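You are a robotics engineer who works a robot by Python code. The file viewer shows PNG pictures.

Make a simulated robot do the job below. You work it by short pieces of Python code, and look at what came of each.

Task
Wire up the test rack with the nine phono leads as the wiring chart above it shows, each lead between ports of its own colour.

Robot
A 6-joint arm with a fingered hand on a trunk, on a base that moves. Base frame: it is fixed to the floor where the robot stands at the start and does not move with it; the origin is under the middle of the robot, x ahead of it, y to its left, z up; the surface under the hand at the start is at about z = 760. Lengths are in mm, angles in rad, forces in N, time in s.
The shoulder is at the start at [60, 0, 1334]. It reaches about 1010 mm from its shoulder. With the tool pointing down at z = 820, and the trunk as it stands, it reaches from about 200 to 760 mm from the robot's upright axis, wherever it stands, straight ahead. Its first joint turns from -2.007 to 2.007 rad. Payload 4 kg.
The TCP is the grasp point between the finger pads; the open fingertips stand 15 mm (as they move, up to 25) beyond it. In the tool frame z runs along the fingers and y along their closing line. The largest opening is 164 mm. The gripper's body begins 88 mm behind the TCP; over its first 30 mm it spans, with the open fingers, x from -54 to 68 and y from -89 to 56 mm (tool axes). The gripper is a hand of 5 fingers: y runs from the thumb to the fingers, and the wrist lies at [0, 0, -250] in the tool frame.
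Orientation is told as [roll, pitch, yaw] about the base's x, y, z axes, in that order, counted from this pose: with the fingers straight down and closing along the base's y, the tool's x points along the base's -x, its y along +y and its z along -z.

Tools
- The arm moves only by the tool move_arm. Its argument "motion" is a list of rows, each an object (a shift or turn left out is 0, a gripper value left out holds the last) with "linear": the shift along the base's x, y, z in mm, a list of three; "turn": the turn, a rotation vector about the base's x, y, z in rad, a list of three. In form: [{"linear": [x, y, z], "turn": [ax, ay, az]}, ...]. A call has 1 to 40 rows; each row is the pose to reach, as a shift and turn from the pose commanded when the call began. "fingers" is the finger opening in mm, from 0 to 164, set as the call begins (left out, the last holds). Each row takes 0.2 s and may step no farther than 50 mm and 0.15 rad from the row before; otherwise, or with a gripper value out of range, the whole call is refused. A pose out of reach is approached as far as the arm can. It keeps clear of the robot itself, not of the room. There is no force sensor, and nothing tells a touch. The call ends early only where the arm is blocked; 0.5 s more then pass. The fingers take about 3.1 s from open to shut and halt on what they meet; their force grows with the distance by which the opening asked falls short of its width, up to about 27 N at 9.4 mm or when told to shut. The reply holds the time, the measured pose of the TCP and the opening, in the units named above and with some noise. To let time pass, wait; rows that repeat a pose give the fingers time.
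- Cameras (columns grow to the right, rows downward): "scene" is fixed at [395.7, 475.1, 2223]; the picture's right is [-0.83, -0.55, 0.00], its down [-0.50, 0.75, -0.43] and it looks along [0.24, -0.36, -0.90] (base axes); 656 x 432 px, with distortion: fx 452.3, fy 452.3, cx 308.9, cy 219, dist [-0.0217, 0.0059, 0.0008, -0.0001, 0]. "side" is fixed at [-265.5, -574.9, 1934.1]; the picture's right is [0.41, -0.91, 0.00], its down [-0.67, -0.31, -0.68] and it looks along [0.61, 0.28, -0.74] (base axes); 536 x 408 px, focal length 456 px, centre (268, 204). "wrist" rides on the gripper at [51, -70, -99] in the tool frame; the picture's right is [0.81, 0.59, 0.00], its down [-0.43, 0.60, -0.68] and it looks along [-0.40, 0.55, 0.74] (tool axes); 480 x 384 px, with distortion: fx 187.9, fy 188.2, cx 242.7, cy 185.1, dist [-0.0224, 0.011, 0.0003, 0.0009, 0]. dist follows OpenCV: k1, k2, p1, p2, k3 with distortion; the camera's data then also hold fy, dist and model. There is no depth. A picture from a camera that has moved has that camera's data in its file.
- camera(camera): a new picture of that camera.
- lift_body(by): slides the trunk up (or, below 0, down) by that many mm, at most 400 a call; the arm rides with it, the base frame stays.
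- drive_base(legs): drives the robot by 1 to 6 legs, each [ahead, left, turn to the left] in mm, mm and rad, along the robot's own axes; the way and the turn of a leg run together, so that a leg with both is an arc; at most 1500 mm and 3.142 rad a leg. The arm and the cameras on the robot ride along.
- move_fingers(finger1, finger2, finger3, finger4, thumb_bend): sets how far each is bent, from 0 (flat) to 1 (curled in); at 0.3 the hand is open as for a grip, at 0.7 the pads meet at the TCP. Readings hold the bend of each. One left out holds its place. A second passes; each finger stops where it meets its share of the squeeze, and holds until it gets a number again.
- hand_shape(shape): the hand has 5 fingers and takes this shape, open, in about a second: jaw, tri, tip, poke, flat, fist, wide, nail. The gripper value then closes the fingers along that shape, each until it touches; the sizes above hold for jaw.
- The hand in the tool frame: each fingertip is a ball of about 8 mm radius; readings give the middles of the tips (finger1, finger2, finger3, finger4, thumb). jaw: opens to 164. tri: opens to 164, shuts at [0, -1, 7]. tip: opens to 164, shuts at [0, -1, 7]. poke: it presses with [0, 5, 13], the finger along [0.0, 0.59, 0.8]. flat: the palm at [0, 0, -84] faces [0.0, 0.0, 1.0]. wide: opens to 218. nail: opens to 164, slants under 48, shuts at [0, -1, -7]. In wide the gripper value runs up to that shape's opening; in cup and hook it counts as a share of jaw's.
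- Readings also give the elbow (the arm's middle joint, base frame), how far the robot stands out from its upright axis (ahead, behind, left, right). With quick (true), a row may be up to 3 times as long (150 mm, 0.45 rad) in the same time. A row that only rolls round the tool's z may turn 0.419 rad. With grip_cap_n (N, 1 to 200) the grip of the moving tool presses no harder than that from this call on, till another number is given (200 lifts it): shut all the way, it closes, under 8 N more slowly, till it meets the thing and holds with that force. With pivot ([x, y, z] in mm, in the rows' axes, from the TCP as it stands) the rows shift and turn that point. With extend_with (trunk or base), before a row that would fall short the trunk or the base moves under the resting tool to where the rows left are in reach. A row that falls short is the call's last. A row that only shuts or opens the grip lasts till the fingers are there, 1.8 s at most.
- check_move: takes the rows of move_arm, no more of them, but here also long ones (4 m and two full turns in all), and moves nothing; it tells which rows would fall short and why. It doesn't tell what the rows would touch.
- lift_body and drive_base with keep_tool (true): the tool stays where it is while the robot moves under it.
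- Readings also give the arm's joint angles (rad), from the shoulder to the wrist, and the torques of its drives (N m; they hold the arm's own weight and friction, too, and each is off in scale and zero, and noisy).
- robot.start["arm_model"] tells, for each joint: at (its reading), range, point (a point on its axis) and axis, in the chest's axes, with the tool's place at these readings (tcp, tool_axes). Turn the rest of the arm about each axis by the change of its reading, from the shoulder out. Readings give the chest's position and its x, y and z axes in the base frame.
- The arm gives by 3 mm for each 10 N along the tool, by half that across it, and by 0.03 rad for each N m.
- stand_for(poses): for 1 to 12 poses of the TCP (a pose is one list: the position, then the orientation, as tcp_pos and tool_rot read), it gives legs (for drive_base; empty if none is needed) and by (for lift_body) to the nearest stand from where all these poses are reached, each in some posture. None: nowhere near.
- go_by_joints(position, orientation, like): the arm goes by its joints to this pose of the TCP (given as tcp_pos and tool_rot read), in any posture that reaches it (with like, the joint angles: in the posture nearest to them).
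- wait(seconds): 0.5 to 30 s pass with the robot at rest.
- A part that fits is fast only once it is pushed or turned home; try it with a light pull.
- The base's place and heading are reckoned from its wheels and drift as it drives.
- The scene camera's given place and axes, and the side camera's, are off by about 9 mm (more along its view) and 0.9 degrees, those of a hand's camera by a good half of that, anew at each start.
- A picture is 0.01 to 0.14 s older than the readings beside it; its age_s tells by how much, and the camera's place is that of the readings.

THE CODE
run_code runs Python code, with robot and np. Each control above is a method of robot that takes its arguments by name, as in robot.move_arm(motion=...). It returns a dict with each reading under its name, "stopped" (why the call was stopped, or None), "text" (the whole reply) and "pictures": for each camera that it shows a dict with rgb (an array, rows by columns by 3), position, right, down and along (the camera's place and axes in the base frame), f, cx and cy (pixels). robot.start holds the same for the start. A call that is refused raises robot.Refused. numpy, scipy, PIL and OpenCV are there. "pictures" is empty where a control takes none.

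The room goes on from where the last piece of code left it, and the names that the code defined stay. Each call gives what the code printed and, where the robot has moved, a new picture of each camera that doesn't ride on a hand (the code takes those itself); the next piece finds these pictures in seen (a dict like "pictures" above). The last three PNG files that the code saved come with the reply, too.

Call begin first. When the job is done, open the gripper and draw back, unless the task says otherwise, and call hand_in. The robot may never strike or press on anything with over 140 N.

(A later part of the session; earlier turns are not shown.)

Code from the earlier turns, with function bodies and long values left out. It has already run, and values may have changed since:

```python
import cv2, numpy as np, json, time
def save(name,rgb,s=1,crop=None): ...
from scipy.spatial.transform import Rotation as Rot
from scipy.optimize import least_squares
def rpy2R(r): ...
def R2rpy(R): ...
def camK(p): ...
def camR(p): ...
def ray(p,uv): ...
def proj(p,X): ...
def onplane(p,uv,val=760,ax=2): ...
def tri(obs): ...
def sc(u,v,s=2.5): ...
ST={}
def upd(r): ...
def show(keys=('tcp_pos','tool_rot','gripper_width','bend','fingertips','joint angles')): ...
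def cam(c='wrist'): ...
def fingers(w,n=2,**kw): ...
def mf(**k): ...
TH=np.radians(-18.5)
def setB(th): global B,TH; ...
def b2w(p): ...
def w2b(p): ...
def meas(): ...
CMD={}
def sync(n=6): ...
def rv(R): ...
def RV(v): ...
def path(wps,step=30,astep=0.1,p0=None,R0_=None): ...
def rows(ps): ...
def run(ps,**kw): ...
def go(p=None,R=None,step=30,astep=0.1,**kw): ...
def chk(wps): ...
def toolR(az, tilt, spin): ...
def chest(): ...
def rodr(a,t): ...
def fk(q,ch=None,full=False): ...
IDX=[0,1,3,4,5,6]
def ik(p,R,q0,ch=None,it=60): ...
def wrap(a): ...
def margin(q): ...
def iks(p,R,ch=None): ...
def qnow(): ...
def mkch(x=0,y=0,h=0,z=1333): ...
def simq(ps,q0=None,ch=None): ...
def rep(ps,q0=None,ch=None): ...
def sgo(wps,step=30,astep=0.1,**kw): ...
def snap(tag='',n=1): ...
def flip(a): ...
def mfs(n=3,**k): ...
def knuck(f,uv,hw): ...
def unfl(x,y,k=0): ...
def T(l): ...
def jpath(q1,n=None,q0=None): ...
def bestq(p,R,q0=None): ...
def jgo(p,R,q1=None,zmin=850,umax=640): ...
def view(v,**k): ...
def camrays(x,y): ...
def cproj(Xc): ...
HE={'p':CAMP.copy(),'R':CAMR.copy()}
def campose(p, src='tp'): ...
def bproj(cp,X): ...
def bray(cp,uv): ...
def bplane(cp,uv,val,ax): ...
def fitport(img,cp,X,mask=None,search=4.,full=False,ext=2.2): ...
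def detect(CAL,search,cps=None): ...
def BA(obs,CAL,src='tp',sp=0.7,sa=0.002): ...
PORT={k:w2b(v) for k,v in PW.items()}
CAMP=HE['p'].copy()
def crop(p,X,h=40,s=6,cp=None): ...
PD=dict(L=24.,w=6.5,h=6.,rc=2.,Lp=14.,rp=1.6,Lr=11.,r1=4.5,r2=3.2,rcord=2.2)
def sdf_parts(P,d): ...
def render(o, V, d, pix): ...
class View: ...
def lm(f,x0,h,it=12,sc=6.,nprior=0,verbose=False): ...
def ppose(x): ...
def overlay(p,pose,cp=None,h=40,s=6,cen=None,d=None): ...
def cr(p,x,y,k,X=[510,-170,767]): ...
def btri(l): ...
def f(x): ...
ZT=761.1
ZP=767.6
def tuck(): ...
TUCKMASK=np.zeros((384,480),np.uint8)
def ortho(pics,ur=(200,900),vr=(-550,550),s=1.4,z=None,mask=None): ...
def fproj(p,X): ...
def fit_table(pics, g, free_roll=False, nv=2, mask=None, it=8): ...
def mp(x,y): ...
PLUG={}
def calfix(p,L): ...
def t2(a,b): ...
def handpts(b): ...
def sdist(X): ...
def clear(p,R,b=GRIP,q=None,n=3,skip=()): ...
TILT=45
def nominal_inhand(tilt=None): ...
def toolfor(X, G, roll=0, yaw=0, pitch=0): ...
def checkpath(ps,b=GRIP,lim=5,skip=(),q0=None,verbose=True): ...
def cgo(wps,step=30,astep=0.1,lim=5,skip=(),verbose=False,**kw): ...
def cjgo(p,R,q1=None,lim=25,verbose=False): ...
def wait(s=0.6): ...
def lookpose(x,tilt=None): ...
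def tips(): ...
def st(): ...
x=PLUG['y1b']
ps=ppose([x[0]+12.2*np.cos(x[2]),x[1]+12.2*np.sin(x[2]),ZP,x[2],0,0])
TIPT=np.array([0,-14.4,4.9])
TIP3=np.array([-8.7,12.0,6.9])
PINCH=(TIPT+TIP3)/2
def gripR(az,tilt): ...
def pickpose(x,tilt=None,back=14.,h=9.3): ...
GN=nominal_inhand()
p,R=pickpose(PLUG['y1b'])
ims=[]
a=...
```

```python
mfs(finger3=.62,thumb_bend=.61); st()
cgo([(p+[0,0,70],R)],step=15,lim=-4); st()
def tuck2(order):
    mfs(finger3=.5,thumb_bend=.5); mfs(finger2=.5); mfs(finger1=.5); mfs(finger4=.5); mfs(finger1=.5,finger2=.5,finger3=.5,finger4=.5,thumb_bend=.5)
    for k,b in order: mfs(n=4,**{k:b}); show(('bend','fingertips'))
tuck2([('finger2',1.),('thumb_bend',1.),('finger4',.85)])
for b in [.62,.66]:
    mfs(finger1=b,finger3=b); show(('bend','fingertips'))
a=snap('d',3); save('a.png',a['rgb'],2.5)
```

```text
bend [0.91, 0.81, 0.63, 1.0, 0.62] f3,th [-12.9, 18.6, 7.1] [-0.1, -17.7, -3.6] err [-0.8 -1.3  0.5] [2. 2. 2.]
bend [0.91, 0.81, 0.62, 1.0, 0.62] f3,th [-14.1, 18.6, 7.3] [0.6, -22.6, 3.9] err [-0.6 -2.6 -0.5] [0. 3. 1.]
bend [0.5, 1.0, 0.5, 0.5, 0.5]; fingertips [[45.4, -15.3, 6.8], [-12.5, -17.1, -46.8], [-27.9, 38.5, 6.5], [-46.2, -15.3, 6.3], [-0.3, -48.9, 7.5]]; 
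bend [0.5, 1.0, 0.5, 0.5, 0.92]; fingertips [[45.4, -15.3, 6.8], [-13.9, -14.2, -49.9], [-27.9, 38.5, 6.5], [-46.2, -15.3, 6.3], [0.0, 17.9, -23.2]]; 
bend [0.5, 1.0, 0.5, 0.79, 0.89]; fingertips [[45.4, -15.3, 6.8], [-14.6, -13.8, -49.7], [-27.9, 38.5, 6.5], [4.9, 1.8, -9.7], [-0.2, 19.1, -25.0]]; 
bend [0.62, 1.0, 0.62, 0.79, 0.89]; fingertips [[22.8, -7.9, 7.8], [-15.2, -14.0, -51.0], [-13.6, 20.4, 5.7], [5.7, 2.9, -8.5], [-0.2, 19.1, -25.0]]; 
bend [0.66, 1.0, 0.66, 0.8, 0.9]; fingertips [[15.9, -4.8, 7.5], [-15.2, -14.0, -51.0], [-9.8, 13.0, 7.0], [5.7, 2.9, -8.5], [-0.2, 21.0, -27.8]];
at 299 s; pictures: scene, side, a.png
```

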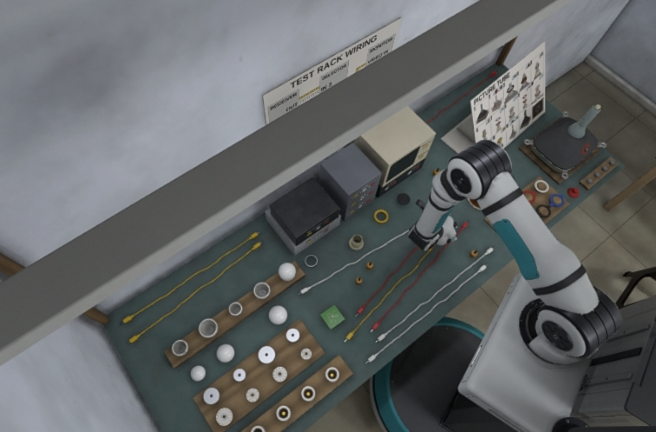

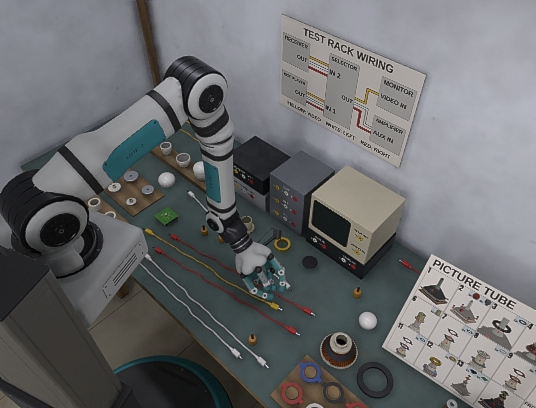

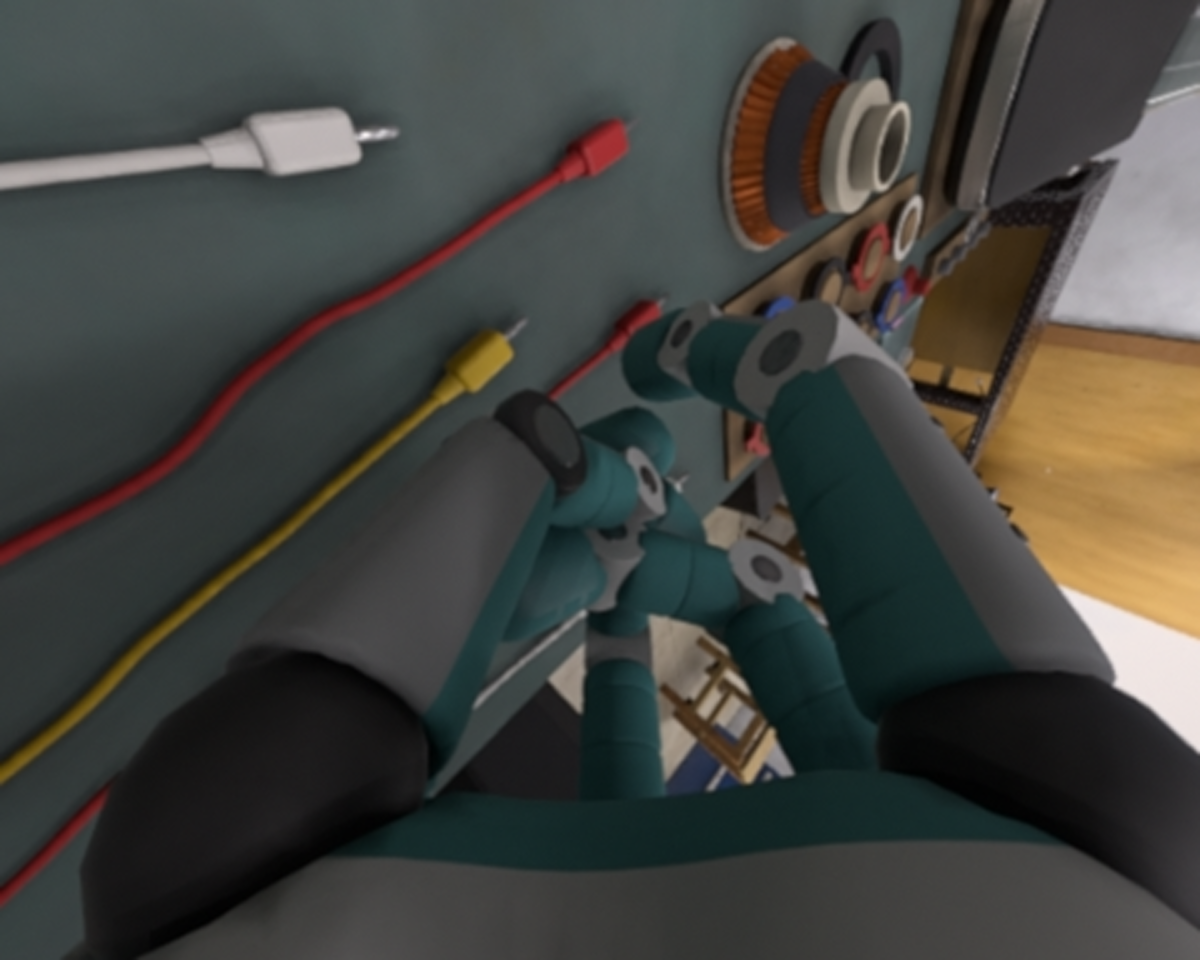

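```python
TIPT=np.array([-8.9,12.3,7.]);TIP3=np.array([14.4,-4.7,7.]); PINCH=(TIPT+TIP3)/2; TILT=42   # left tip, right tip
GN=nominal_inhand(); print(GN)
GRIP=[.66,1,.66,.8,.9];OPEN=[.625,1,.625,.8,.9]
TUCKMASK_E=TUCKMASK.copy()
TUCKMASK=np.zeros((384,480),np.uint8)
cv2.fillPoly(TUCKMASK,[np.array([(85,262),(180,170),(205,153),(228,155),(248,158),(246,130),(268,118),(335,116),(368,145),(450,265),(480,290),(480,384),(20,384)],np.int32)],1)
def tips():
    F=np.array(ST['fingertips']); p,R=meas(); return w2b(p+F[[0,2]]@R.T)
def st(): print('bend',ST['bend'],'f1,f3',ST['fingertips'][0],ST['fingertips'][2],'err',w2b(np.array(ST['tcp_pos'])-CMD['p']).round(1),(w2b(rv(meas()[1]@CMD['R'].T))*1000).round(0))
for k in PLUG:
    p,R=pickpose(PLUG[k]); s=iks(p,R); print(k,clear(p,R,OPEN,s[0]),[np.round(q[IDX],2).tolist() for q in s if margin(q)>0.05])
for k in ['dV','dL','dR','i1V','i1L','i1R','aL','aR','rV','i2R','oV','mV']:
    for roll in (0,-22):
        p,R=toolfor(PORT[k],GN,roll); s=iks(p,R); print(k,roll,clear(p,R,OPEN,s[0]),np.round(s[0][IDX],2), w2b(p+R@CAMP).round())
```

```text
(array([-2.278, -3.091, 18.449]), array([[-0.438, -0.808, -0.394],
       [-0.6  ,  0.589, -0.541],
       [ 0.669,  0.   , -0.743]]))
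w1a [(-4.9, 'board', 9), (-0.2, 'table', 17), (10.2, 'ballcup', 13)] [[0.06, 1.44, 1.41, -1.54, -0.67, -2.06], [0.06, 1.44, 1.41, 1.6, 0.67, 1.08]]
w1b [(-0.2, 'table', 17), (33.2, 'disc', 43), (52.4, 'yring', 40)] [[0.36, 1.41, 1.53, -1.28, 0.77, 0.34], [0.36, 1.41, 1.53, 1.87, -0.77, -2.81]]
r1a [(-0.2, 'table', 17), (4.3, 'knob2', 4), (46.1, 'pcb', 17)] [[0.24, 1.36, 1.82, 1.52, 0.73, 0.57], [0.24, 1.36, 1.82, -1.62, -0.73, -2.57]]
r1b [(-0.2, 'table', 17), (67.7, 'disc', 41), (75.5, 'coil', 17)] [[0.61, 1.37, 1.7, 1.18, -0.7, -2.61], [0.61, 1.37, 1.7, -1.96, 0.7, 0.53]]
y1a [(-0.7, 'pcb', 9), (-0.2, 'table', 17), (55.1, 'board3', 62)] [[-0.01, 1.35, 1.89, -1.29, -0.76, -2.66], [-0.01, 1.35, 1.89, 1.85, 0.76, 0.48]]
y1b [(-0.2, 'table', 17), (67.8, 'knob3', 5), (106.2, 'disc', 41)] [[0.42, 1.35, 1.87, 1.22, -0.76, -2.39], [0.42, 1.35, 1.87, -1.92, 0.76, 0.75]]
r2a [(-0.2, 'table', 17), (66.0, 'knob2', 5), (71.7, 'pcb', 15)] [[0.24, 1.36, 1.99, -1.41, -0.74, -2.83], [0.24, 1.36, 1.99, 1.73, 0.74, 0.31]]
r2b [(-0.2, 'table', 17), (18.8, 'knob3', 4), (65.1, 'board4', 17)] [[0.69, 1.35, 1.88, 0.97, -0.78, -2.39], [0.69, 1.35, 1.88, -2.18, 0.78, 0.75]]
w2a [(-0.2, 'table', 17), (96.3, 'pcb', 11), (98.0, 'knob2', 118)] [[0.2, 1.4, 2.12, 2.06, 0.85, 0.12]]
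w2b [(-0.2, 'table', 17), (0.6, 'knob3', 22), (68.3, 'board4', 53)] [[0.8, 1.38, 2.07, 0.88, -0.9, -2.16], [0.8, 1.38, 2.07, -2.27, 0.9, 0.98]]
dV 0 [(4.0, 'recv', 59), (7.5, 'disc pl', 64), (19.3, 'gring', 53)] [-0.09  1.33  1.57  0.57 -0.53 -2.7 ] [623. 143. 899.]
dV -22 [(4.0, 'recv', 59), (6.1, 'disc pl', 62), (10.8, 'gring', 51)] [-0.22  1.41  1.41  1.26 -0.66  2.8 ] [623. 187. 919.]
dL 0 [(4.0, 'recv', 59), (7.5, 'disc pl', 64), (27.3, 'gring', 50)] [-0.02  1.32  1.62  0.46 -0.55 -2.64] [623. 107. 899.]
dL -22 [(4.0, 'recv', 59), (6.0, 'disc pl', 62), (13.4, 'gring', 47)] [-0.16  1.39  1.48  1.14 -0.66  2.88] [623. 151. 919.]
dR 0 [(4.0, 'recv', 59), (7.5, 'disc pl', 64), (17.3, 'sleeve2', 5)] [ 0.05  1.31  1.65  0.35 -0.57 -2.6 ] [623.  71. 899.]
dR -22 [(4.0, 'recv', 59), (6.0, 'disc pl', 62), (21.0, 'table', 53)] [-0.09  1.37  1.53  1.02 -0.67  2.95] [623. 115. 919.]
i1V 0 [(4.0, 'sel', 59), (19.7, 'sleeve2', 41), (27.5, 'disc pl', 50)] [ 0.31  1.29  1.72  0.02 -0.6  -2.52] [623. -45. 903.]
i1V -22 [(5.8, 'sleeve2', 40), (6.6, 'sel', 63), (11.5, 'recv', 59)] [ 0.14  1.33  1.66  0.67 -0.69  3.1 ] [623.  -1. 923.]
i1L 0 [(4.0, 'sel', 59), (28.9, 'sleeve2', 41), (29.7, 'yring', 14)] [ 0.39  1.29  1.71 -0.07 -0.6  -2.5 ] [623. -81. 903.]
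i1L -22 [(4.0, 'sel', 59), (12.6, 'sleeve2', 40), (24.9, 'table', 53)] [ 0.22  1.33  1.67  0.57 -0.69  3.13] [623. -37. 923.]
i1R 0 [(4.0, 'sel', 59), (26.0, 'mon', 14), (28.5, 'yring', 17)] [ 0.47  1.29  1.7  -0.17 -0.59 -2.47] [ 623. -117.  903.]
i1R -22 [(4.0, 'sel', 59), (24.8, 'table', 53), (28.8, 'yring', 52)] [ 0.31  1.33  1.68  0.48 -0.69 -3.14] [623. -73. 922.]
aL 0 [(4.0, 'mon', 59), (22.1, 'disc', 15), (25.5, 'sel', 59)] [ 0.66  1.32  1.63 -0.43 -0.55 -2.39] [ 623. -205.  899.]
aL -22 [(5.7, 'mon', 62), (8.1, 'sel', 59), (17.2, 'yring', 44)] [ 0.5   1.34  1.65  0.26 -0.67 -3.1 ] [ 623. -162.  919.]
aR 0 [(4.0, 'mon', 59), (25.0, 'disc', 53), (29.3, 'table', 17)] [ 0.73  1.33  1.58 -0.54 -0.53 -2.34] [ 623. -241.  899.]
aR -22 [(4.0, 'mon', 59), (17.3, 'disc', 50), (21.1, 'table', 53)] [ 0.58  1.35  1.63  0.17 -0.65 -3.09] [ 623. -198.  919.]
rV 0 [(7.7, 'recv', 64), (30.9, 'disc pl', 17), (39.4, 'ballcup', 41)] [-0.09  1.14  1.72  0.61 -0.49 -2.75] [623. 143. 970.]
rV -22 [(6.3, 'recv', 62), (22.4, 'ballcup', 41), (23.5, 'disc pl', 53)] [-0.22  1.22  1.57  1.29 -0.66  2.76] [623. 187. 990.]
i2R 0 [(4.0, 'sel', 59), (26.1, 'mon', 14), (83.8, 'yring', 17)] [ 0.47  1.13  1.83 -0.18 -0.55 -2.46] [ 623. -117.  963.]
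i2R -22 [(4.0, 'sel', 59), (29.6, 'mon', 15), (72.1, 'sleeve2', 41)] [ 0.3   1.17  1.81  0.5  -0.67  3.12] [623. -73. 982.]
oV 0 [(6.4, 'sel', 63), (39.5, 'recv', 51), (68.7, 'mon', 118)] [ 0.31  0.96  1.95  0.03 -0.5  -2.52] [ 623.  -44. 1023.]
oV -22 [(6.6, 'sel', 63), (33.6, 'recv', 49), (81.0, 'disc pl', 52)] [ 0.14  1.01  1.9   0.74 -0.63  3.01] [ 623.   -1. 1043.]
mV 0 [(4.0, 'mon', 59), (72.8, 'knob4', 15), (89.5, 'chart', 118)] [ 0.92  1.2   1.55 -1.03 -0.45 -1.99] [ 623. -353.  973.]
mV -22 [(4.0, 'mon', 59), (81.2, 'knob4', 17), (95.2, 'table', 53)] [ 0.8   1.19  1.66 -0.11 -0.52 -3.01] [ 623. -309.  993.]
at 299 s; pictures: none, as the robot has not moved
```

```python
cgo([(CMD['p']+[0,0,70],None)])
p,R=lookpose(PLUG['y1b'])
q1=[q for q in iks(p+[0,0,90],R) if q[5]<0][0]
cjgo(p+[0,0,90],R,q1); cgo([(p,R)]); wait()
a=snap('look',4); x,rms,im=fit_table([a],PLUG['y1b']); print(x,PLUG['y1b'],rms); show()
save('a.png',a['rgb'],2); save('b.png',im[0])
```

```text
[ 438.551 -185.194   -1.348] [ 441.563 -182.575   -1.406] 4.489175881019447
tcp_pos [369.3, -254.7, 821.2]; tool_rot [-0.631, -0.406, -0.66]; gripper_width 31.8; bend [0.66, 1.0, 0.66, 0.8, 0.91]; fingertips [[15.9, -4.9, 6.3], [-16.3, -14.1, -52.4], [-9.8, 13.0, 7.0], [6.2, 4.2, -10.7], [-0.9, 21.0, -28.1]]; joint angles [0.26, 1.23, 0.0, 2.005, 1.37, -0.749, -2.37];
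at 310 s; pictures: scene, side, a.png, b.png
```

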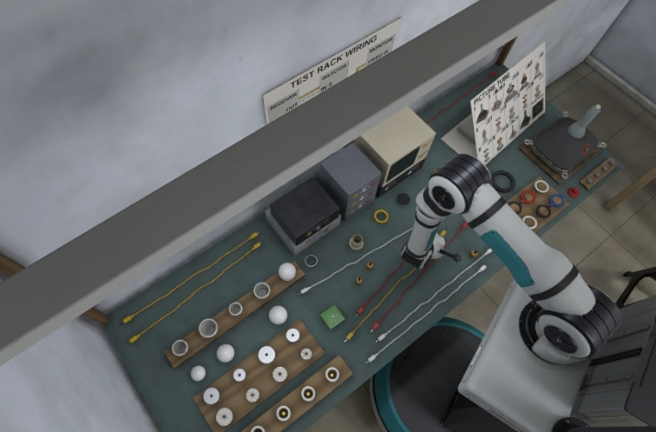

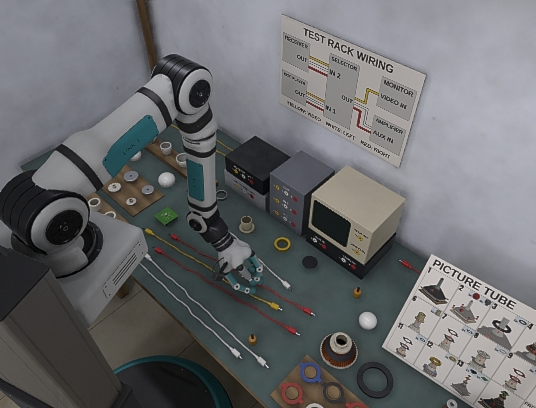

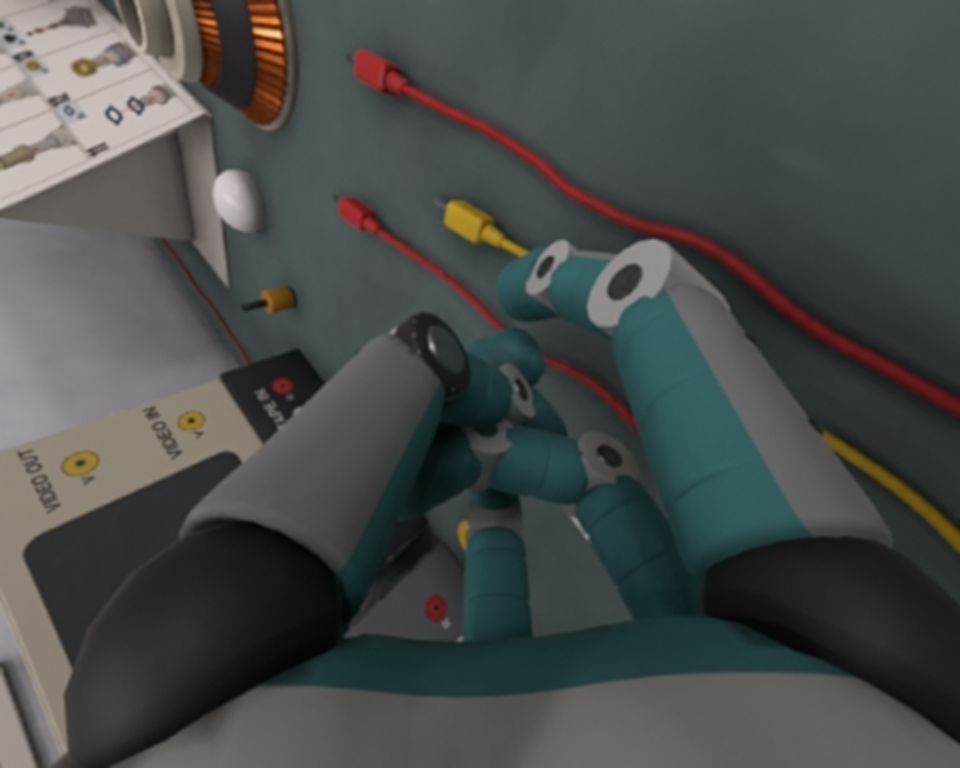

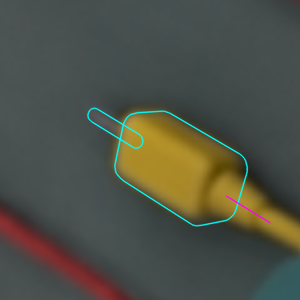

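```python
x,rms,im=fit_table([a],x); print(x,rms); PLUG['y1b']=x
ps=ppose([x[0]+12.2*np.cos(x[2]),x[1]+12.2*np.sin(x[2]),ZP,x[2],0,0])
mf(finger1=.63,finger3=.63); st()
p,R=pickpose(x)
cgo([(p+[0,0,20],R)]); cgo([(p+[0,0,0.7],R)],step=8,lim=-3); wait(); st(); print(tips())
ims=[]
for b in [.66,.68,.70,.73]:
    mf(finger1=b,finger3=b); print(b,end=' '); st(); print(tips().round(1).tolist()); a=snap('g',2); ims.append(overlay(a,ps,h=40,s=6))
save('a.png',np.hstack(ims))
```

```text
[ 438.561 -185.274   -1.349] 3.3330050794431583
bend [0.63, 1.0, 0.63, 0.8, 0.91] f1,f3 [21.2, -7.4, 6.8] [-12.5, 18.4, 6.4] err [ 0.6 -1.2 -2.5] [-2.  0.  0.]
bend [0.63, 1.0, 0.63, 0.81, 0.91] f1,f3 [21.2, -7.4, 6.8] [-12.9, 16.6, 5.8] err [-0.6 -0.7 -0.4] [-4.  5. -4.]
[[ 416.19  -187.44   769.698]
 [ 456.87  -178.278  770.697]]
0.66 bend [0.65, 1.0, 0.65, 0.8, 0.93] f1,f3 [16.6, -6.6, 5.9] [-11.4, 15.2, 5.9] err [-0.  -1.2 -1.4] [-4.  5. -4.]
[[421.1, -188.0, 770.7], [455.5, -179.5, 769.8]]
0.68 bend [0.67, 1.0, 0.68, 0.8, 0.92] f1,f3 [13.0, -4.8, 7.6] [-7.5, 9.1, 6.2] err [-0.  -1.2 -1.4] [-4.  5. -4.]
[[425.3, -188.7, 769.9], [449.4, -183.1, 771.4]]
0.7 bend [0.66, 1.0, 0.66, 0.81, 0.91] f1,f3 [11.5, -4.6, 10.2] [-7.6, 8.4, 10.7] err [-0.4 -0.4 -0.6] [-4.  5. -4.]
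[[426.7, -189.8, 769.2], [449.5, -185.7, 769.3]]
0.73 bend [0.66, 1.0, 0.67, 0.81, 0.91] f1,f3 [11.8, -5.3, 8.9] [-7.4, 9.5, 9.8] err [ 0.8 -1.7 -0.5] [-4.  5. -4.]
[[427.1, -190.7, 770.6], [450.8, -185.6, 769.4]]
at 318 s; pictures: scene, side, a.png
```

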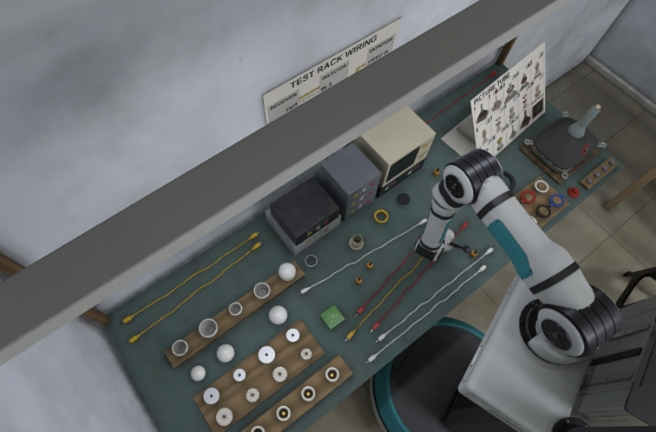

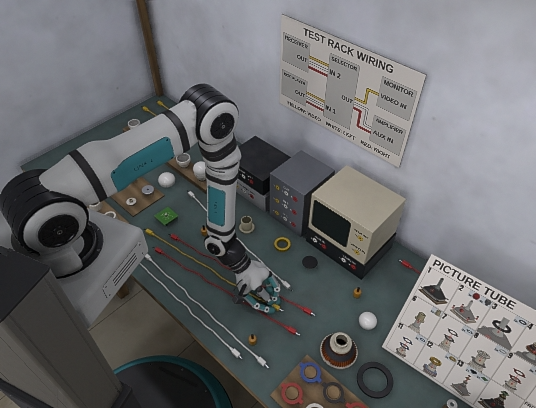

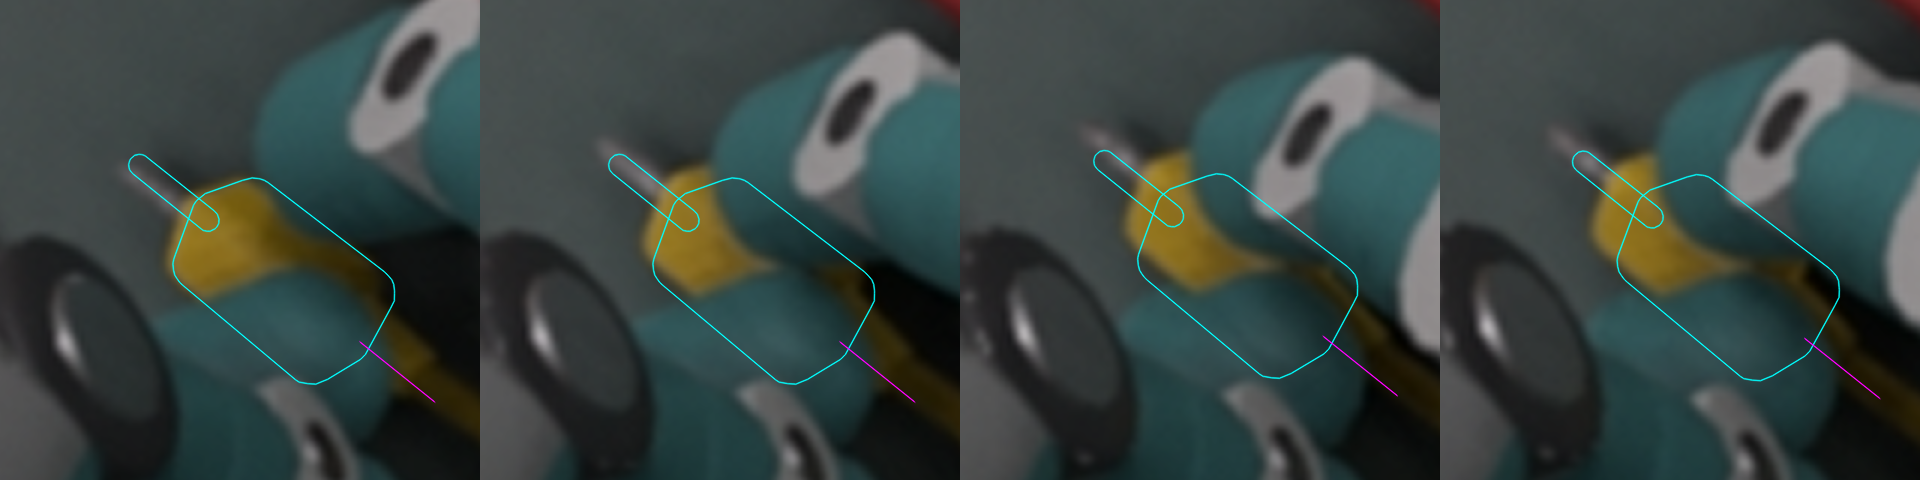

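```python
def hcrop(p,c=(232,150),h=40,s=6):
    return cv2.resize(p['rgb'][c[1]-h:c[1]+h,c[0]-h:c[0]+h],None,fx=s,fy=s,interpolation=cv2.INTER_CUBIC)
p0=CMD['p'].copy(); ims=[hcrop(a)];HS=[a]
for d in ([0,0,15],[0,5,60],[-5,40,150]):
    cgo([(p0+b2w(d),None)],step=10,lim=-3); wait(); st(); a=snap('h',3); ims.append(hcrop(a));HS.append(a)
save('a.png',np.hstack(ims)); save('b.png',a['rgb'],2)
```

```text
bend [0.66, 1.0, 0.67, 0.81, 0.92] f1,f3 [11.8, -5.3, 8.9] [-8.0, 8.5, 7.9] err [-0.4 -0.5 -1.4] [-4.  5. -4.]
bend [0.66, 1.0, 0.67, 0.81, 0.93] f1,f3 [11.8, -5.3, 8.9] [-8.0, 8.5, 7.9] err [-1.1  0.5 -0.5] [-4.  5. -4.]
bend [0.66, 1.0, 0.67, 0.81, 0.92] f1,f3 [11.8, -5.3, 8.9] [-8.0, 8.5, 7.9] err [ 0.2 -1.  -0.8] [-4.  5. -4.]
at 324 s; pictures: scene, side, a.png, b.png
```

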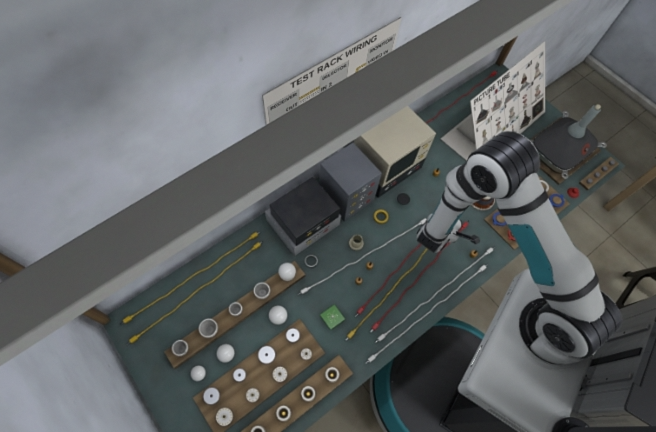

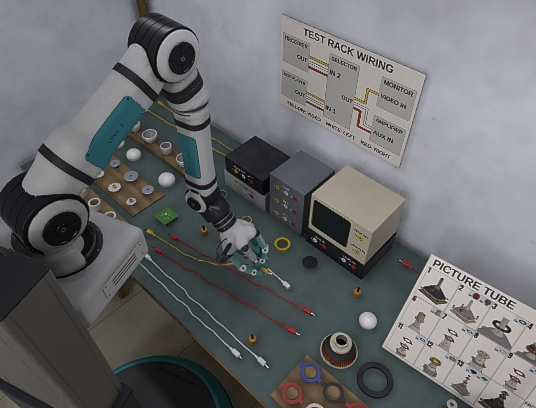

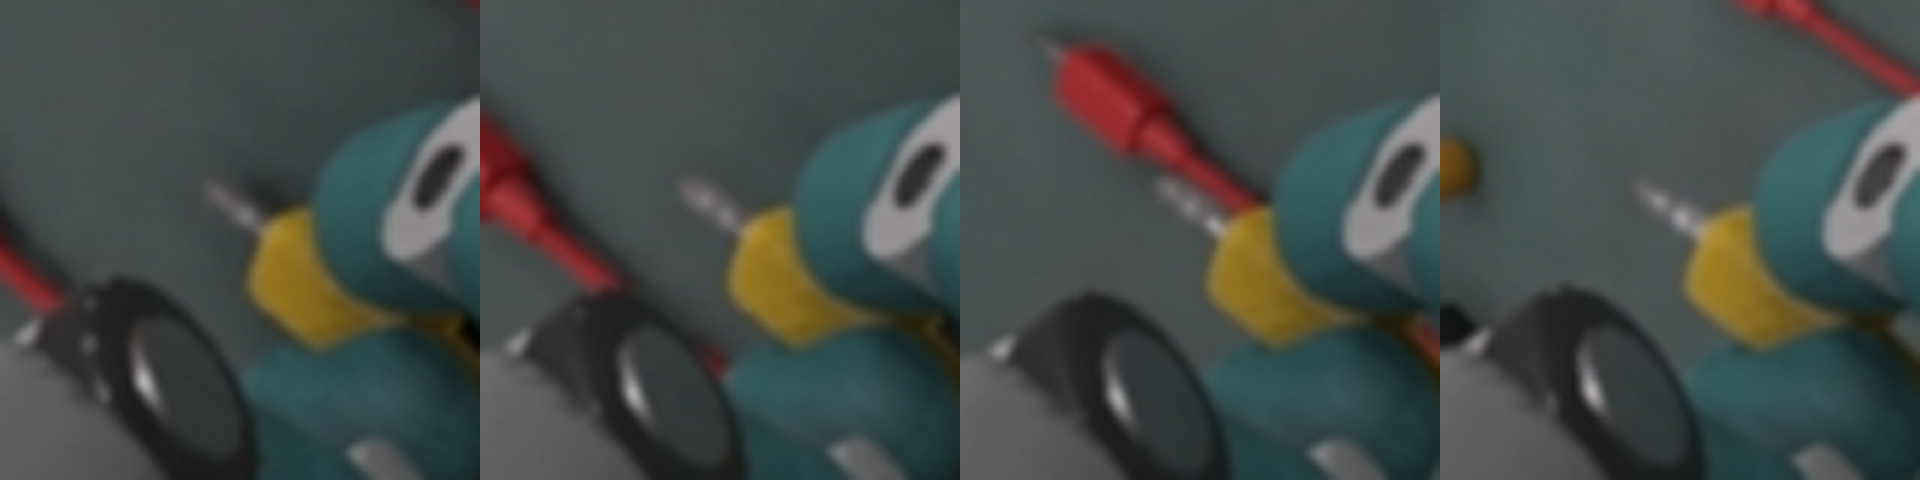

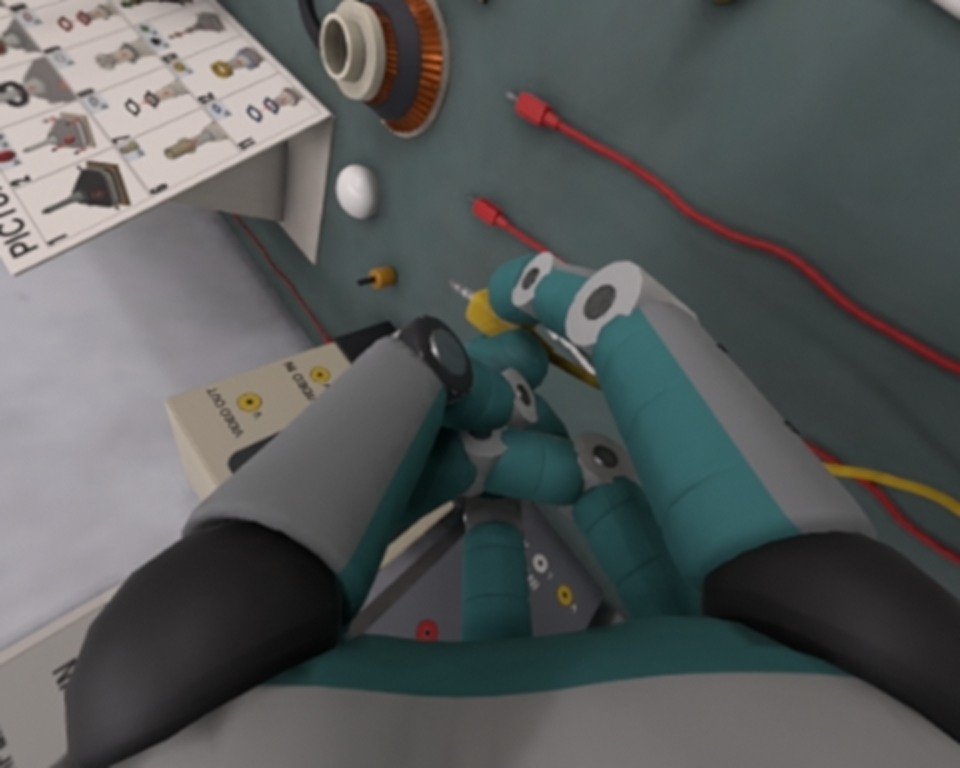

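```python
def fingermask(img):
    a=cv2.GaussianBlur(img.astype(np.float32),(0,0),0.6); t=((a[...,1]-a[...,0])/(a[...,1]+a[...,0]+1)>0.15)&(a[...,2]>0.8*a[...,1])
    m=np.zeros((384,480),np.uint8); m[t]=1; m[:115]=0; m[:,:225]=0
    m=cv2.morphologyEx(m,cv2.MORPH_OPEN,np.ones((3,3),np.uint8)); m=cv2.dilate(m,cv2.getStructuringElement(cv2.MORPH_ELLIPSE,(5,5)))
    m[:,256:]=1; m[166:]=1
    cv2.fillPoly(m,[np.array([(85,262),(180,170),(203,156),(214,154),(226,160),(234,170),(240,384),(20,384)],np.int32)],1)
    return m
HCP=(HE['p'],HE['R'])
def pinchnow():
    F=np.array(ST['fingertips']); return (F[0]+F[2])/2
def fit_hand(p,G0=None,pc=None,extra=None,Gp=None):
    Gp=Gp or GN; G0=G0 or Gp; m=fingermask(p['rgb'])
    if extra is not None: m=m|extra
    pc=pinchnow() if pc is None else pc
    G=G0
    def mk(x,G): return G[0]+G[1]@x[:3]+G[1]@(np.eye(3)-RV(x[3:]))@[-12,0,0],G[1]@RV(x[3:])
    for pad in (5,3):
        v=View(p['rgb'],HCP,G,m,pad=pad)
        def f(x):
            g=mk(x,G); c=(pc-g[0])@g[1]; a=rv(Gp[1].T@g[1])
            return np.r_[v.res(g,PD).ravel(),12*np.r_[(c-[-14,0,2.0])/[3,.5,1.0],a/np.radians([5,3,3])]]
        x,rms,H=lm(f,np.zeros(6),[.25]*3+[.03,.015,.015],nprior=6,it=10); G=mk(x,G)
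    c=(pc-G[0])@G[1]
    print('inhand: pinch at',c.round(2),'rpy',np.degrees(rv(Gp[1].T@G[1])).round(1),'tip(nominal frame)',((G[0]+G[1][:,0]*PD['Lp']-GN[0])@GN[1]).round(2),'tip px',bproj(HCP,G[0]+G[1][:,0]*PD['Lp']).round(2),'rms %.1f'%rms)
    return G
ims=[]
for a in HS:
    G=fit_hand(a,(GN[0]+GN[1]@[2.5,0,0],GN[1])); ims.append(overlay(a,G,HCP,h=30,s=8,cen=GN[0]+GN[1]@[4,0,0]))
save('a.png',np.hstack(ims))
def plugnow(G): 
    return w2b(CMD['p']+CMD['R']@G[0]),np.degrees(Rot.from_matrix(B.T@CMD['R']@G[1]).as_euler('xyz'))
print(plugnow(G))
cgo([toolfor([520,-90,900],G,0,-45),toolfor([590,0,880],G,0,-12)],verbose=True); wait(); st()
```

```text
inhand: pinch at [-15.     0.3    3.82] rpy [-4.2  2.4  3. ] tip(nominal frame) [16.83  0.24 -1.73] tip px [226.57 140.86] rms 3.9
inhand: pinch at [-14.76   0.52   3.73] rpy [-2.8  1.7  2.6] tip(nominal frame) [16.66 -0.07 -1.3 ] tip px [226.43 140.75] rms 3.9
inhand: pinch at [-14.7    0.36   3.57] rpy [-5.3  0.8  2.1] tip(nominal frame) [16.68 -0.27 -0.7 ] tip px [225.95 140.66] rms 6.1
inhand: pinch at [-15.41   0.4    3.83] rpy [-2.   3.5  4.9] tip(nominal frame) [17.08  1.27 -2.34] tip px [226.55 141.65] rms 4.9
(array([ 437.211, -160.81 ,  916.801]), array([ -1.831,   3.612, -72.459]))
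path 11 clear (84.4, 'sleeve2', 51, 10) margin 0.33 step 0.10 err 0.0000 [ 0.24  1.06  2.14  0.33 -0.85 -2.43]
bend [0.66, 1.0, 0.67, 0.81, 0.94] f1,f3 [12.3, -6.1, 8.9] [-8.0, 8.5, 7.9] err [-0.8 -1.  -0.9] [-2. -6.  1.]
at 327 s; pictures: scene, side, a.png
```

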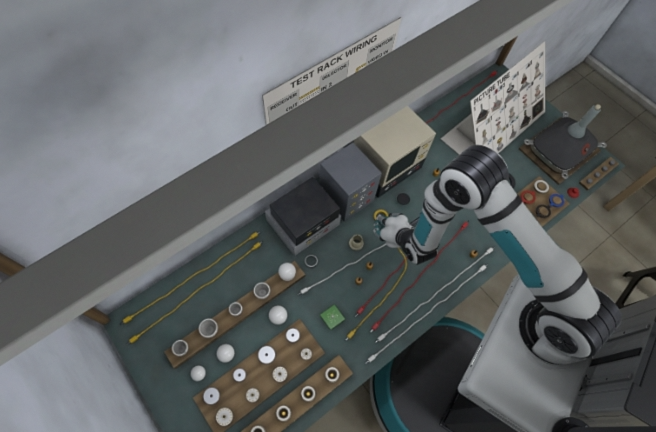

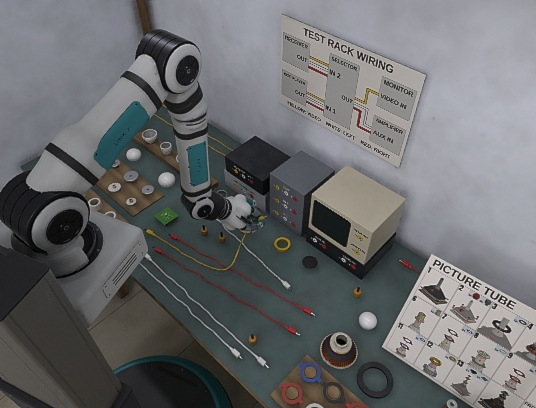

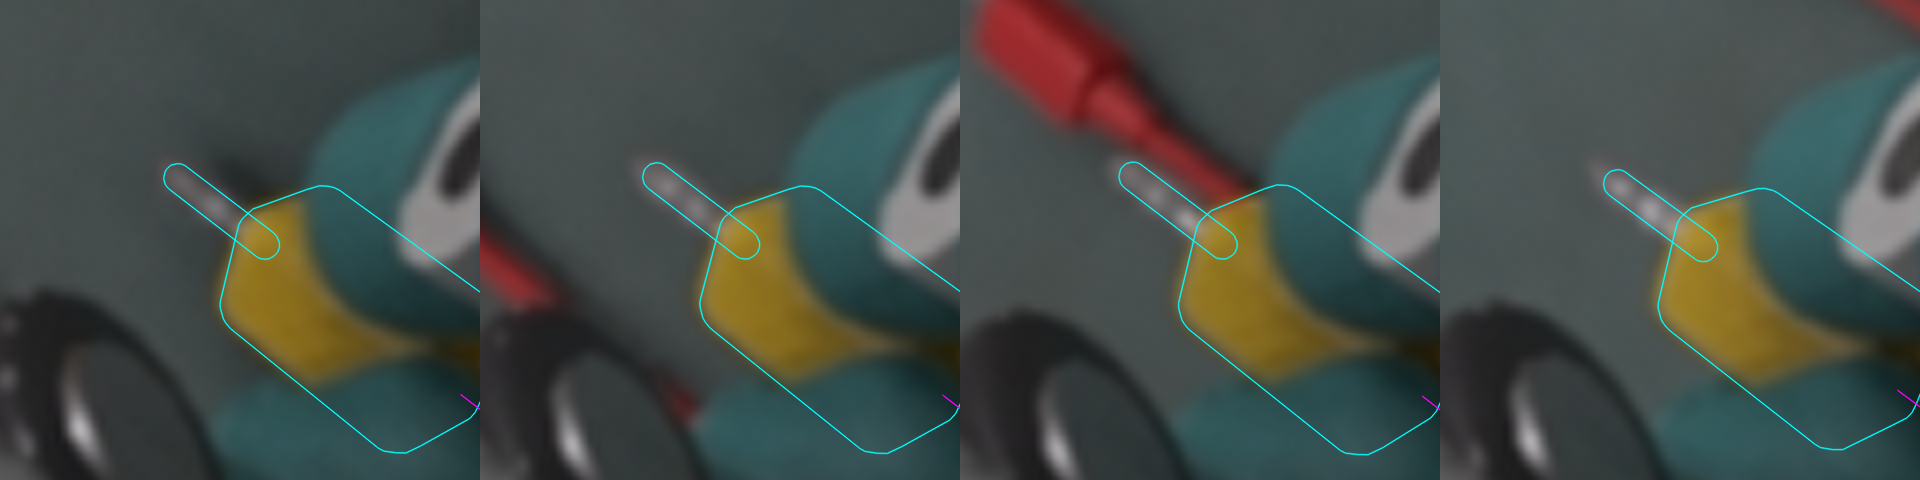

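```python
PD['Lp']=14.2
HANDMASK=np.zeros((384,480),np.uint8)
cv2.fillPoly(HANDMASK,[np.array([(85,262),(180,168),(203,155),(222,155),(230,158),(230,148),(220,140),(226,135),(240,140),(246,130),(268,121),(335,121),(368,150),(450,265),(480,290),(480,384),(20,384)],np.int32)],1)
def locate(p,mask=None,skip=(),search=3,verbose=True):
    cp=campose(p,'cmd'); cp2=campose(p); cp=((cp[0]+cp2[0])/2,RV(rv(cp2[1]@cp[1].T)*.8)@cp[1]); mask=HANDMASK if mask is None else mask
    tcp=w2b(p['tp']); L=[]
    for k,X in PORT.items():
        if k in skip or k in DONE: continue
        f=fitport(p['rgb'],cp,X,mask,search=search,full=True)
        if f and f['rms']<0.17 and f['con']>18 and f['frac']>0.55 and f['n']>35: L.append((k,f))
    def mk(x):
        Q=RV(x[3:]); return tcp+Q@(cp[0]-tcp)+x[:3],Q@cp[1]
    if not L: print('no ports'); return cp
    X=np.array([PORT[k] for k,f in L]);UV=np.array([f['uv'] for k,f in L]);W=np.array([0.1 if f['frac']>.95 else 0.25 for k,f in L])
    s=least_squares(lambda x:np.r_[((bproj(mk(x),X)-UV)/W[:,None]).ravel(),x[:3]/LOCS,x[3:]/0.003],np.zeros(6),loss='soft_l1',f_scale=2,x_scale=[1,1,1,.003,.003,.003])
    if verbose: print('loc',s.x[:3].round(2),(s.x[3:]*1000).round(1),[(k,round(float(np.linalg.norm(e)),2)) for (k,f),e in zip(L,bproj(mk(s.x),X)-UV)])
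    return mk(s.x)
DONE=set();LOCS=0.8
def plug_in_bench(cp,G):
    Rt=cp[1]@HE['R'].T; pt=cp[0]-Rt@HE['p']; return pt+Rt@G[0],Rt@G[1]
def portview(p,cp,k,G=None,h=30,s=8):
    im=overlay(p,G,HCP,h=h,s=s,cen=GN[0]+GN[1]@[12,0,0]) if G is not None else crop(p,GN[0]+GN[1]@[12,0,0],h,s,HCP)[0].copy()
    M=crop(p,GN[0]+GN[1]@[12,0,0],h,s,HCP)[1]
    c=bproj(cp,PORT[k])@M[:,:2].T+M[:,2]; cv2.drawMarker(im,(int(c[0]+.5),int(c[1]+.5)),(255,0,0),cv2.MARKER_CROSS,9,1)
    return im
G=fit_hand(snap('h',3),G)
K='i1V'
G1=(GN[0]+GN[1]@[2.6,-0.7,-0.3],GN[1]@RV(np.radians([0,1,2])))
cgo([toolfor(PORT[K]+[-50,0,40],G1),toolfor(PORT[K]+[-14.2-12,0,0],G1)],step=15,verbose=True); wait(1); st()
a=snap('ins',4); cp=locate(a); G=fit_hand(a,G1); P=plug_in_bench(cp,G); print(P[0]+P[1][:,0]*14.2-PORT[K],P[1][:,0])
save('a.png',a['rgb'],2); save('b.png',np.hstack([portview(a,cp,K),portview(a,cp,K,G)]))
```

```text
inhand: pinch at [-15.39  -0.06   3.31] rpy [-5.   2.8  4.9] tip(nominal frame) [18.05  1.18 -1.43] tip px [224.91 141.1 ] rms 5.9
path 9 clear (7.5, 'sleeve2', 45, 8) margin 0.46 step 0.05 err 0.0000 [ 0.29  1.28  1.8   0.08 -0.69 -2.52]
bend [0.66, 1.0, 0.67, 0.81, 0.94] f1,f3 [12.3, -6.1, 8.9] [-8.0, 8.5, 7.9] err [-0.6 -1.6 -1.5] [-3. -4. -4.]
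loc [-0.28 -0.46  0.6 ] [-1.2  1.4  2.6] [('i1V', 0.05), ('i1L', 0.05), ('i2V', 0.16), ('i2L', 0.12)]
inhand: pinch at [-15.02   0.4    2.87] rpy [-4.   1.4  3.2] tip(nominal frame) [17.88 -0.03 -0.22] tip px [224.36 140.19] rms 5.7
[-11.27   -1.317   0.264] [ 1.     0.02  -0.008]
at 331 s; pictures: scene, side, a.png, b.png
```

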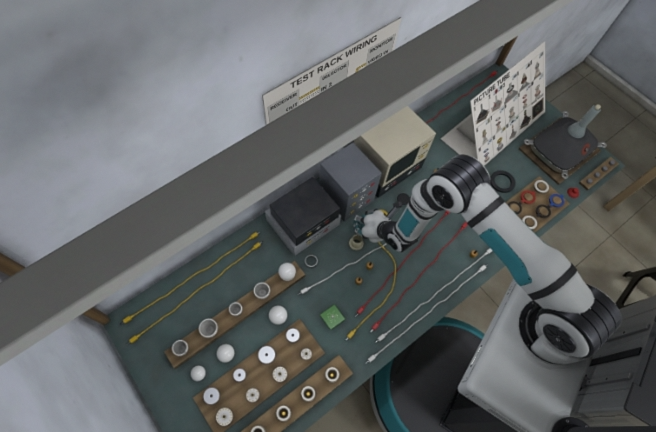

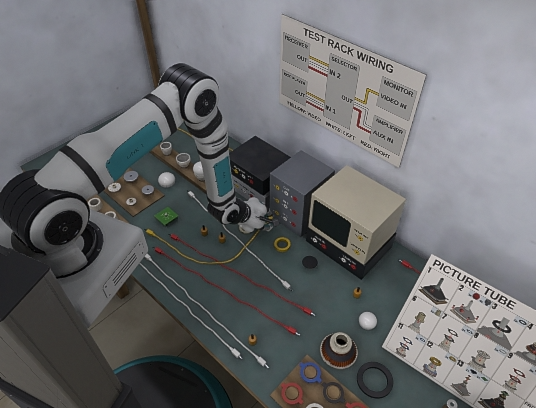

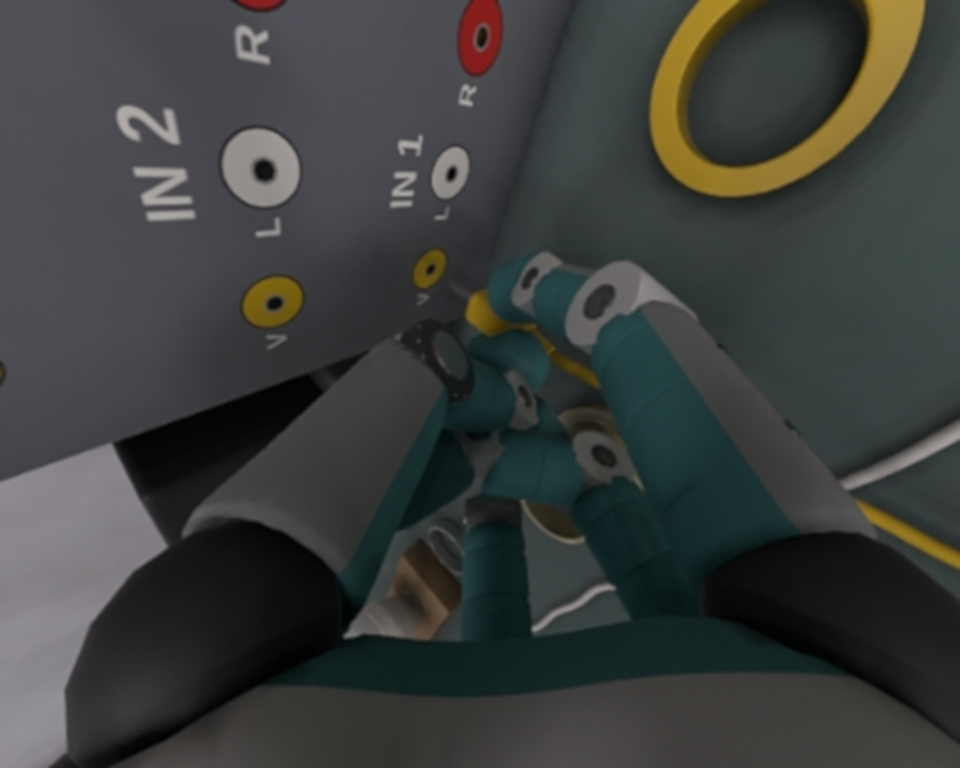

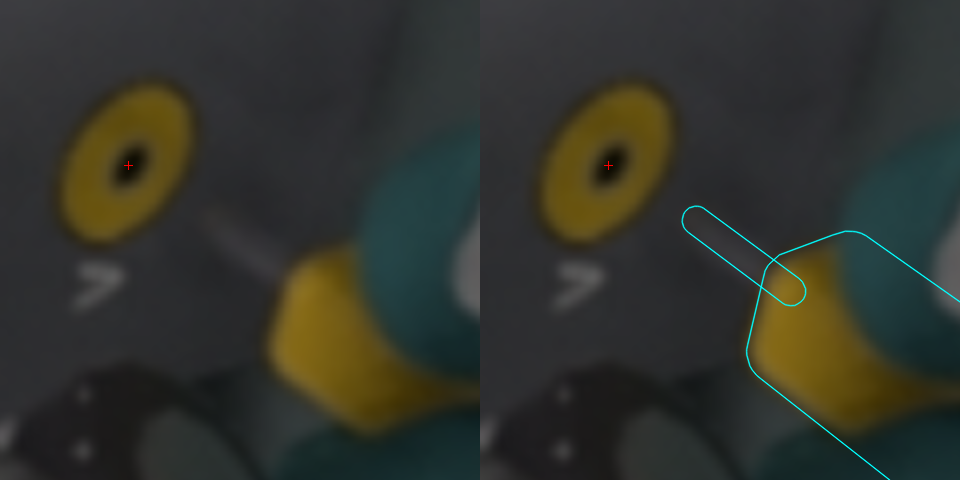

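```python
def gain(im,g=1.8): return np.clip(255*(im/255.*g)**0.85,0,255).astype(np.uint8)
def bmove(d,step=3): 
    if not go(CMD['p']+b2w(d),None,step=step): raise RuntimeError('move failed')
def obs_ins(K,G,refit=True,n=3):
    wait(0.5); a=snap('ins',n); cp=locate(a,skip=(K,),search=0,verbose=False)
    G2=fit_hand(a,G) if refit else G
    P=plug_in_bench(cp,G); print('tip(G) rel port',(P[0]+P[1][:,0]*PD['Lp']-PORT[K]).round(2),end=' '); st()
    return a,cp,G2,gain(portview(a,cp,K,G,h=24,s=8))
Gm=((G[0]+G1[0])/2,G[1]); P=plug_in_bench(cp,Gm); e=P[0]+P[1][:,0]*14.2-PORT[K]; print(e)
ims=[]
bmove([-e[0]-4,-e[1],-e[2]]); a,cp,_,im=obs_ins(K,Gm); ims.append(im)
P=plug_in_bench(cp,Gm); e=P[0]+P[1][:,0]*14.2-PORT[K]
bmove([-e[0]-1,-e[1],-e[2]]); a,cp,_,im=obs_ins(K,Gm); ims.append(im)
for i in range(2):
    bmove([2,0,0]); a,cp,_,im=obs_ins(K,Gm); ims.append(im)
save('a.png',np.hstack(ims))
```

```text
[-11.817  -1.24    0.022]
inhand: pinch at [-15.03   0.3    2.69] rpy [-5.9  1.3  1.2] tip(nominal frame) [17.92 -1.03  0.05] tip px [224.4  139.11] rms 5.7
tip(G) rel port [-4.15  0.33 -0.03] bend [0.66, 1.0, 0.67, 0.81, 0.95] f1,f3 [12.3, -6.1, 8.9] [-8.0, 8.5, 7.9] err [ 0.1 -1.3 -0.9] [-5. -3. -4.]
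inhand: pinch at [-14.74   0.42   2.85] rpy [-5.9 -0.9  1.2] tip(nominal frame) [17.75 -1.11  1.04] tip px [223.67 139.39] rms 4.8
tip(G) rel port [-0.98  0.29 -0.12] bend [0.66, 1.0, 0.67, 0.81, 0.94] f1,f3 [12.3, -6.1, 8.9] [-8.0, 8.5, 7.9] err [-0.1 -0.5 -1.4] [-5. -3. -4.]
inhand: pinch at [-14.47   0.32   2.75] rpy [-5.9  1.2  0.4] tip(nominal frame) [17.37 -1.51  0.1 ] tip px [225.   138.98] rms 3.8
tip(G) rel port [1.18 0.29 0.15] bend [0.66, 1.0, 0.67, 0.81, 0.95] f1,f3 [12.3, -6.1, 8.9] [-8.0, 8.5, 7.9] err [-0.6 -0.8 -1.3] [-3. -4. -4.]
inhand: pinch at [-14.14  -0.03   2.06] rpy [-6.1  1.2  0.1] tip(nominal frame) [16.73 -1.9   0.45] tip px [225.39 139.08] rms 4.4
tip(G) rel port [ 2.66 -0.12  0.03] bend [0.66, 1.0, 0.67, 0.81, 0.94] f1,f3 [12.3, -6.1, 8.9] [-6.4, 8.4, 7.9] err [-1.8 -1.3 -0.2] [-5. -3. -4.]
at 335 s; pictures: scene, side, a.png
```

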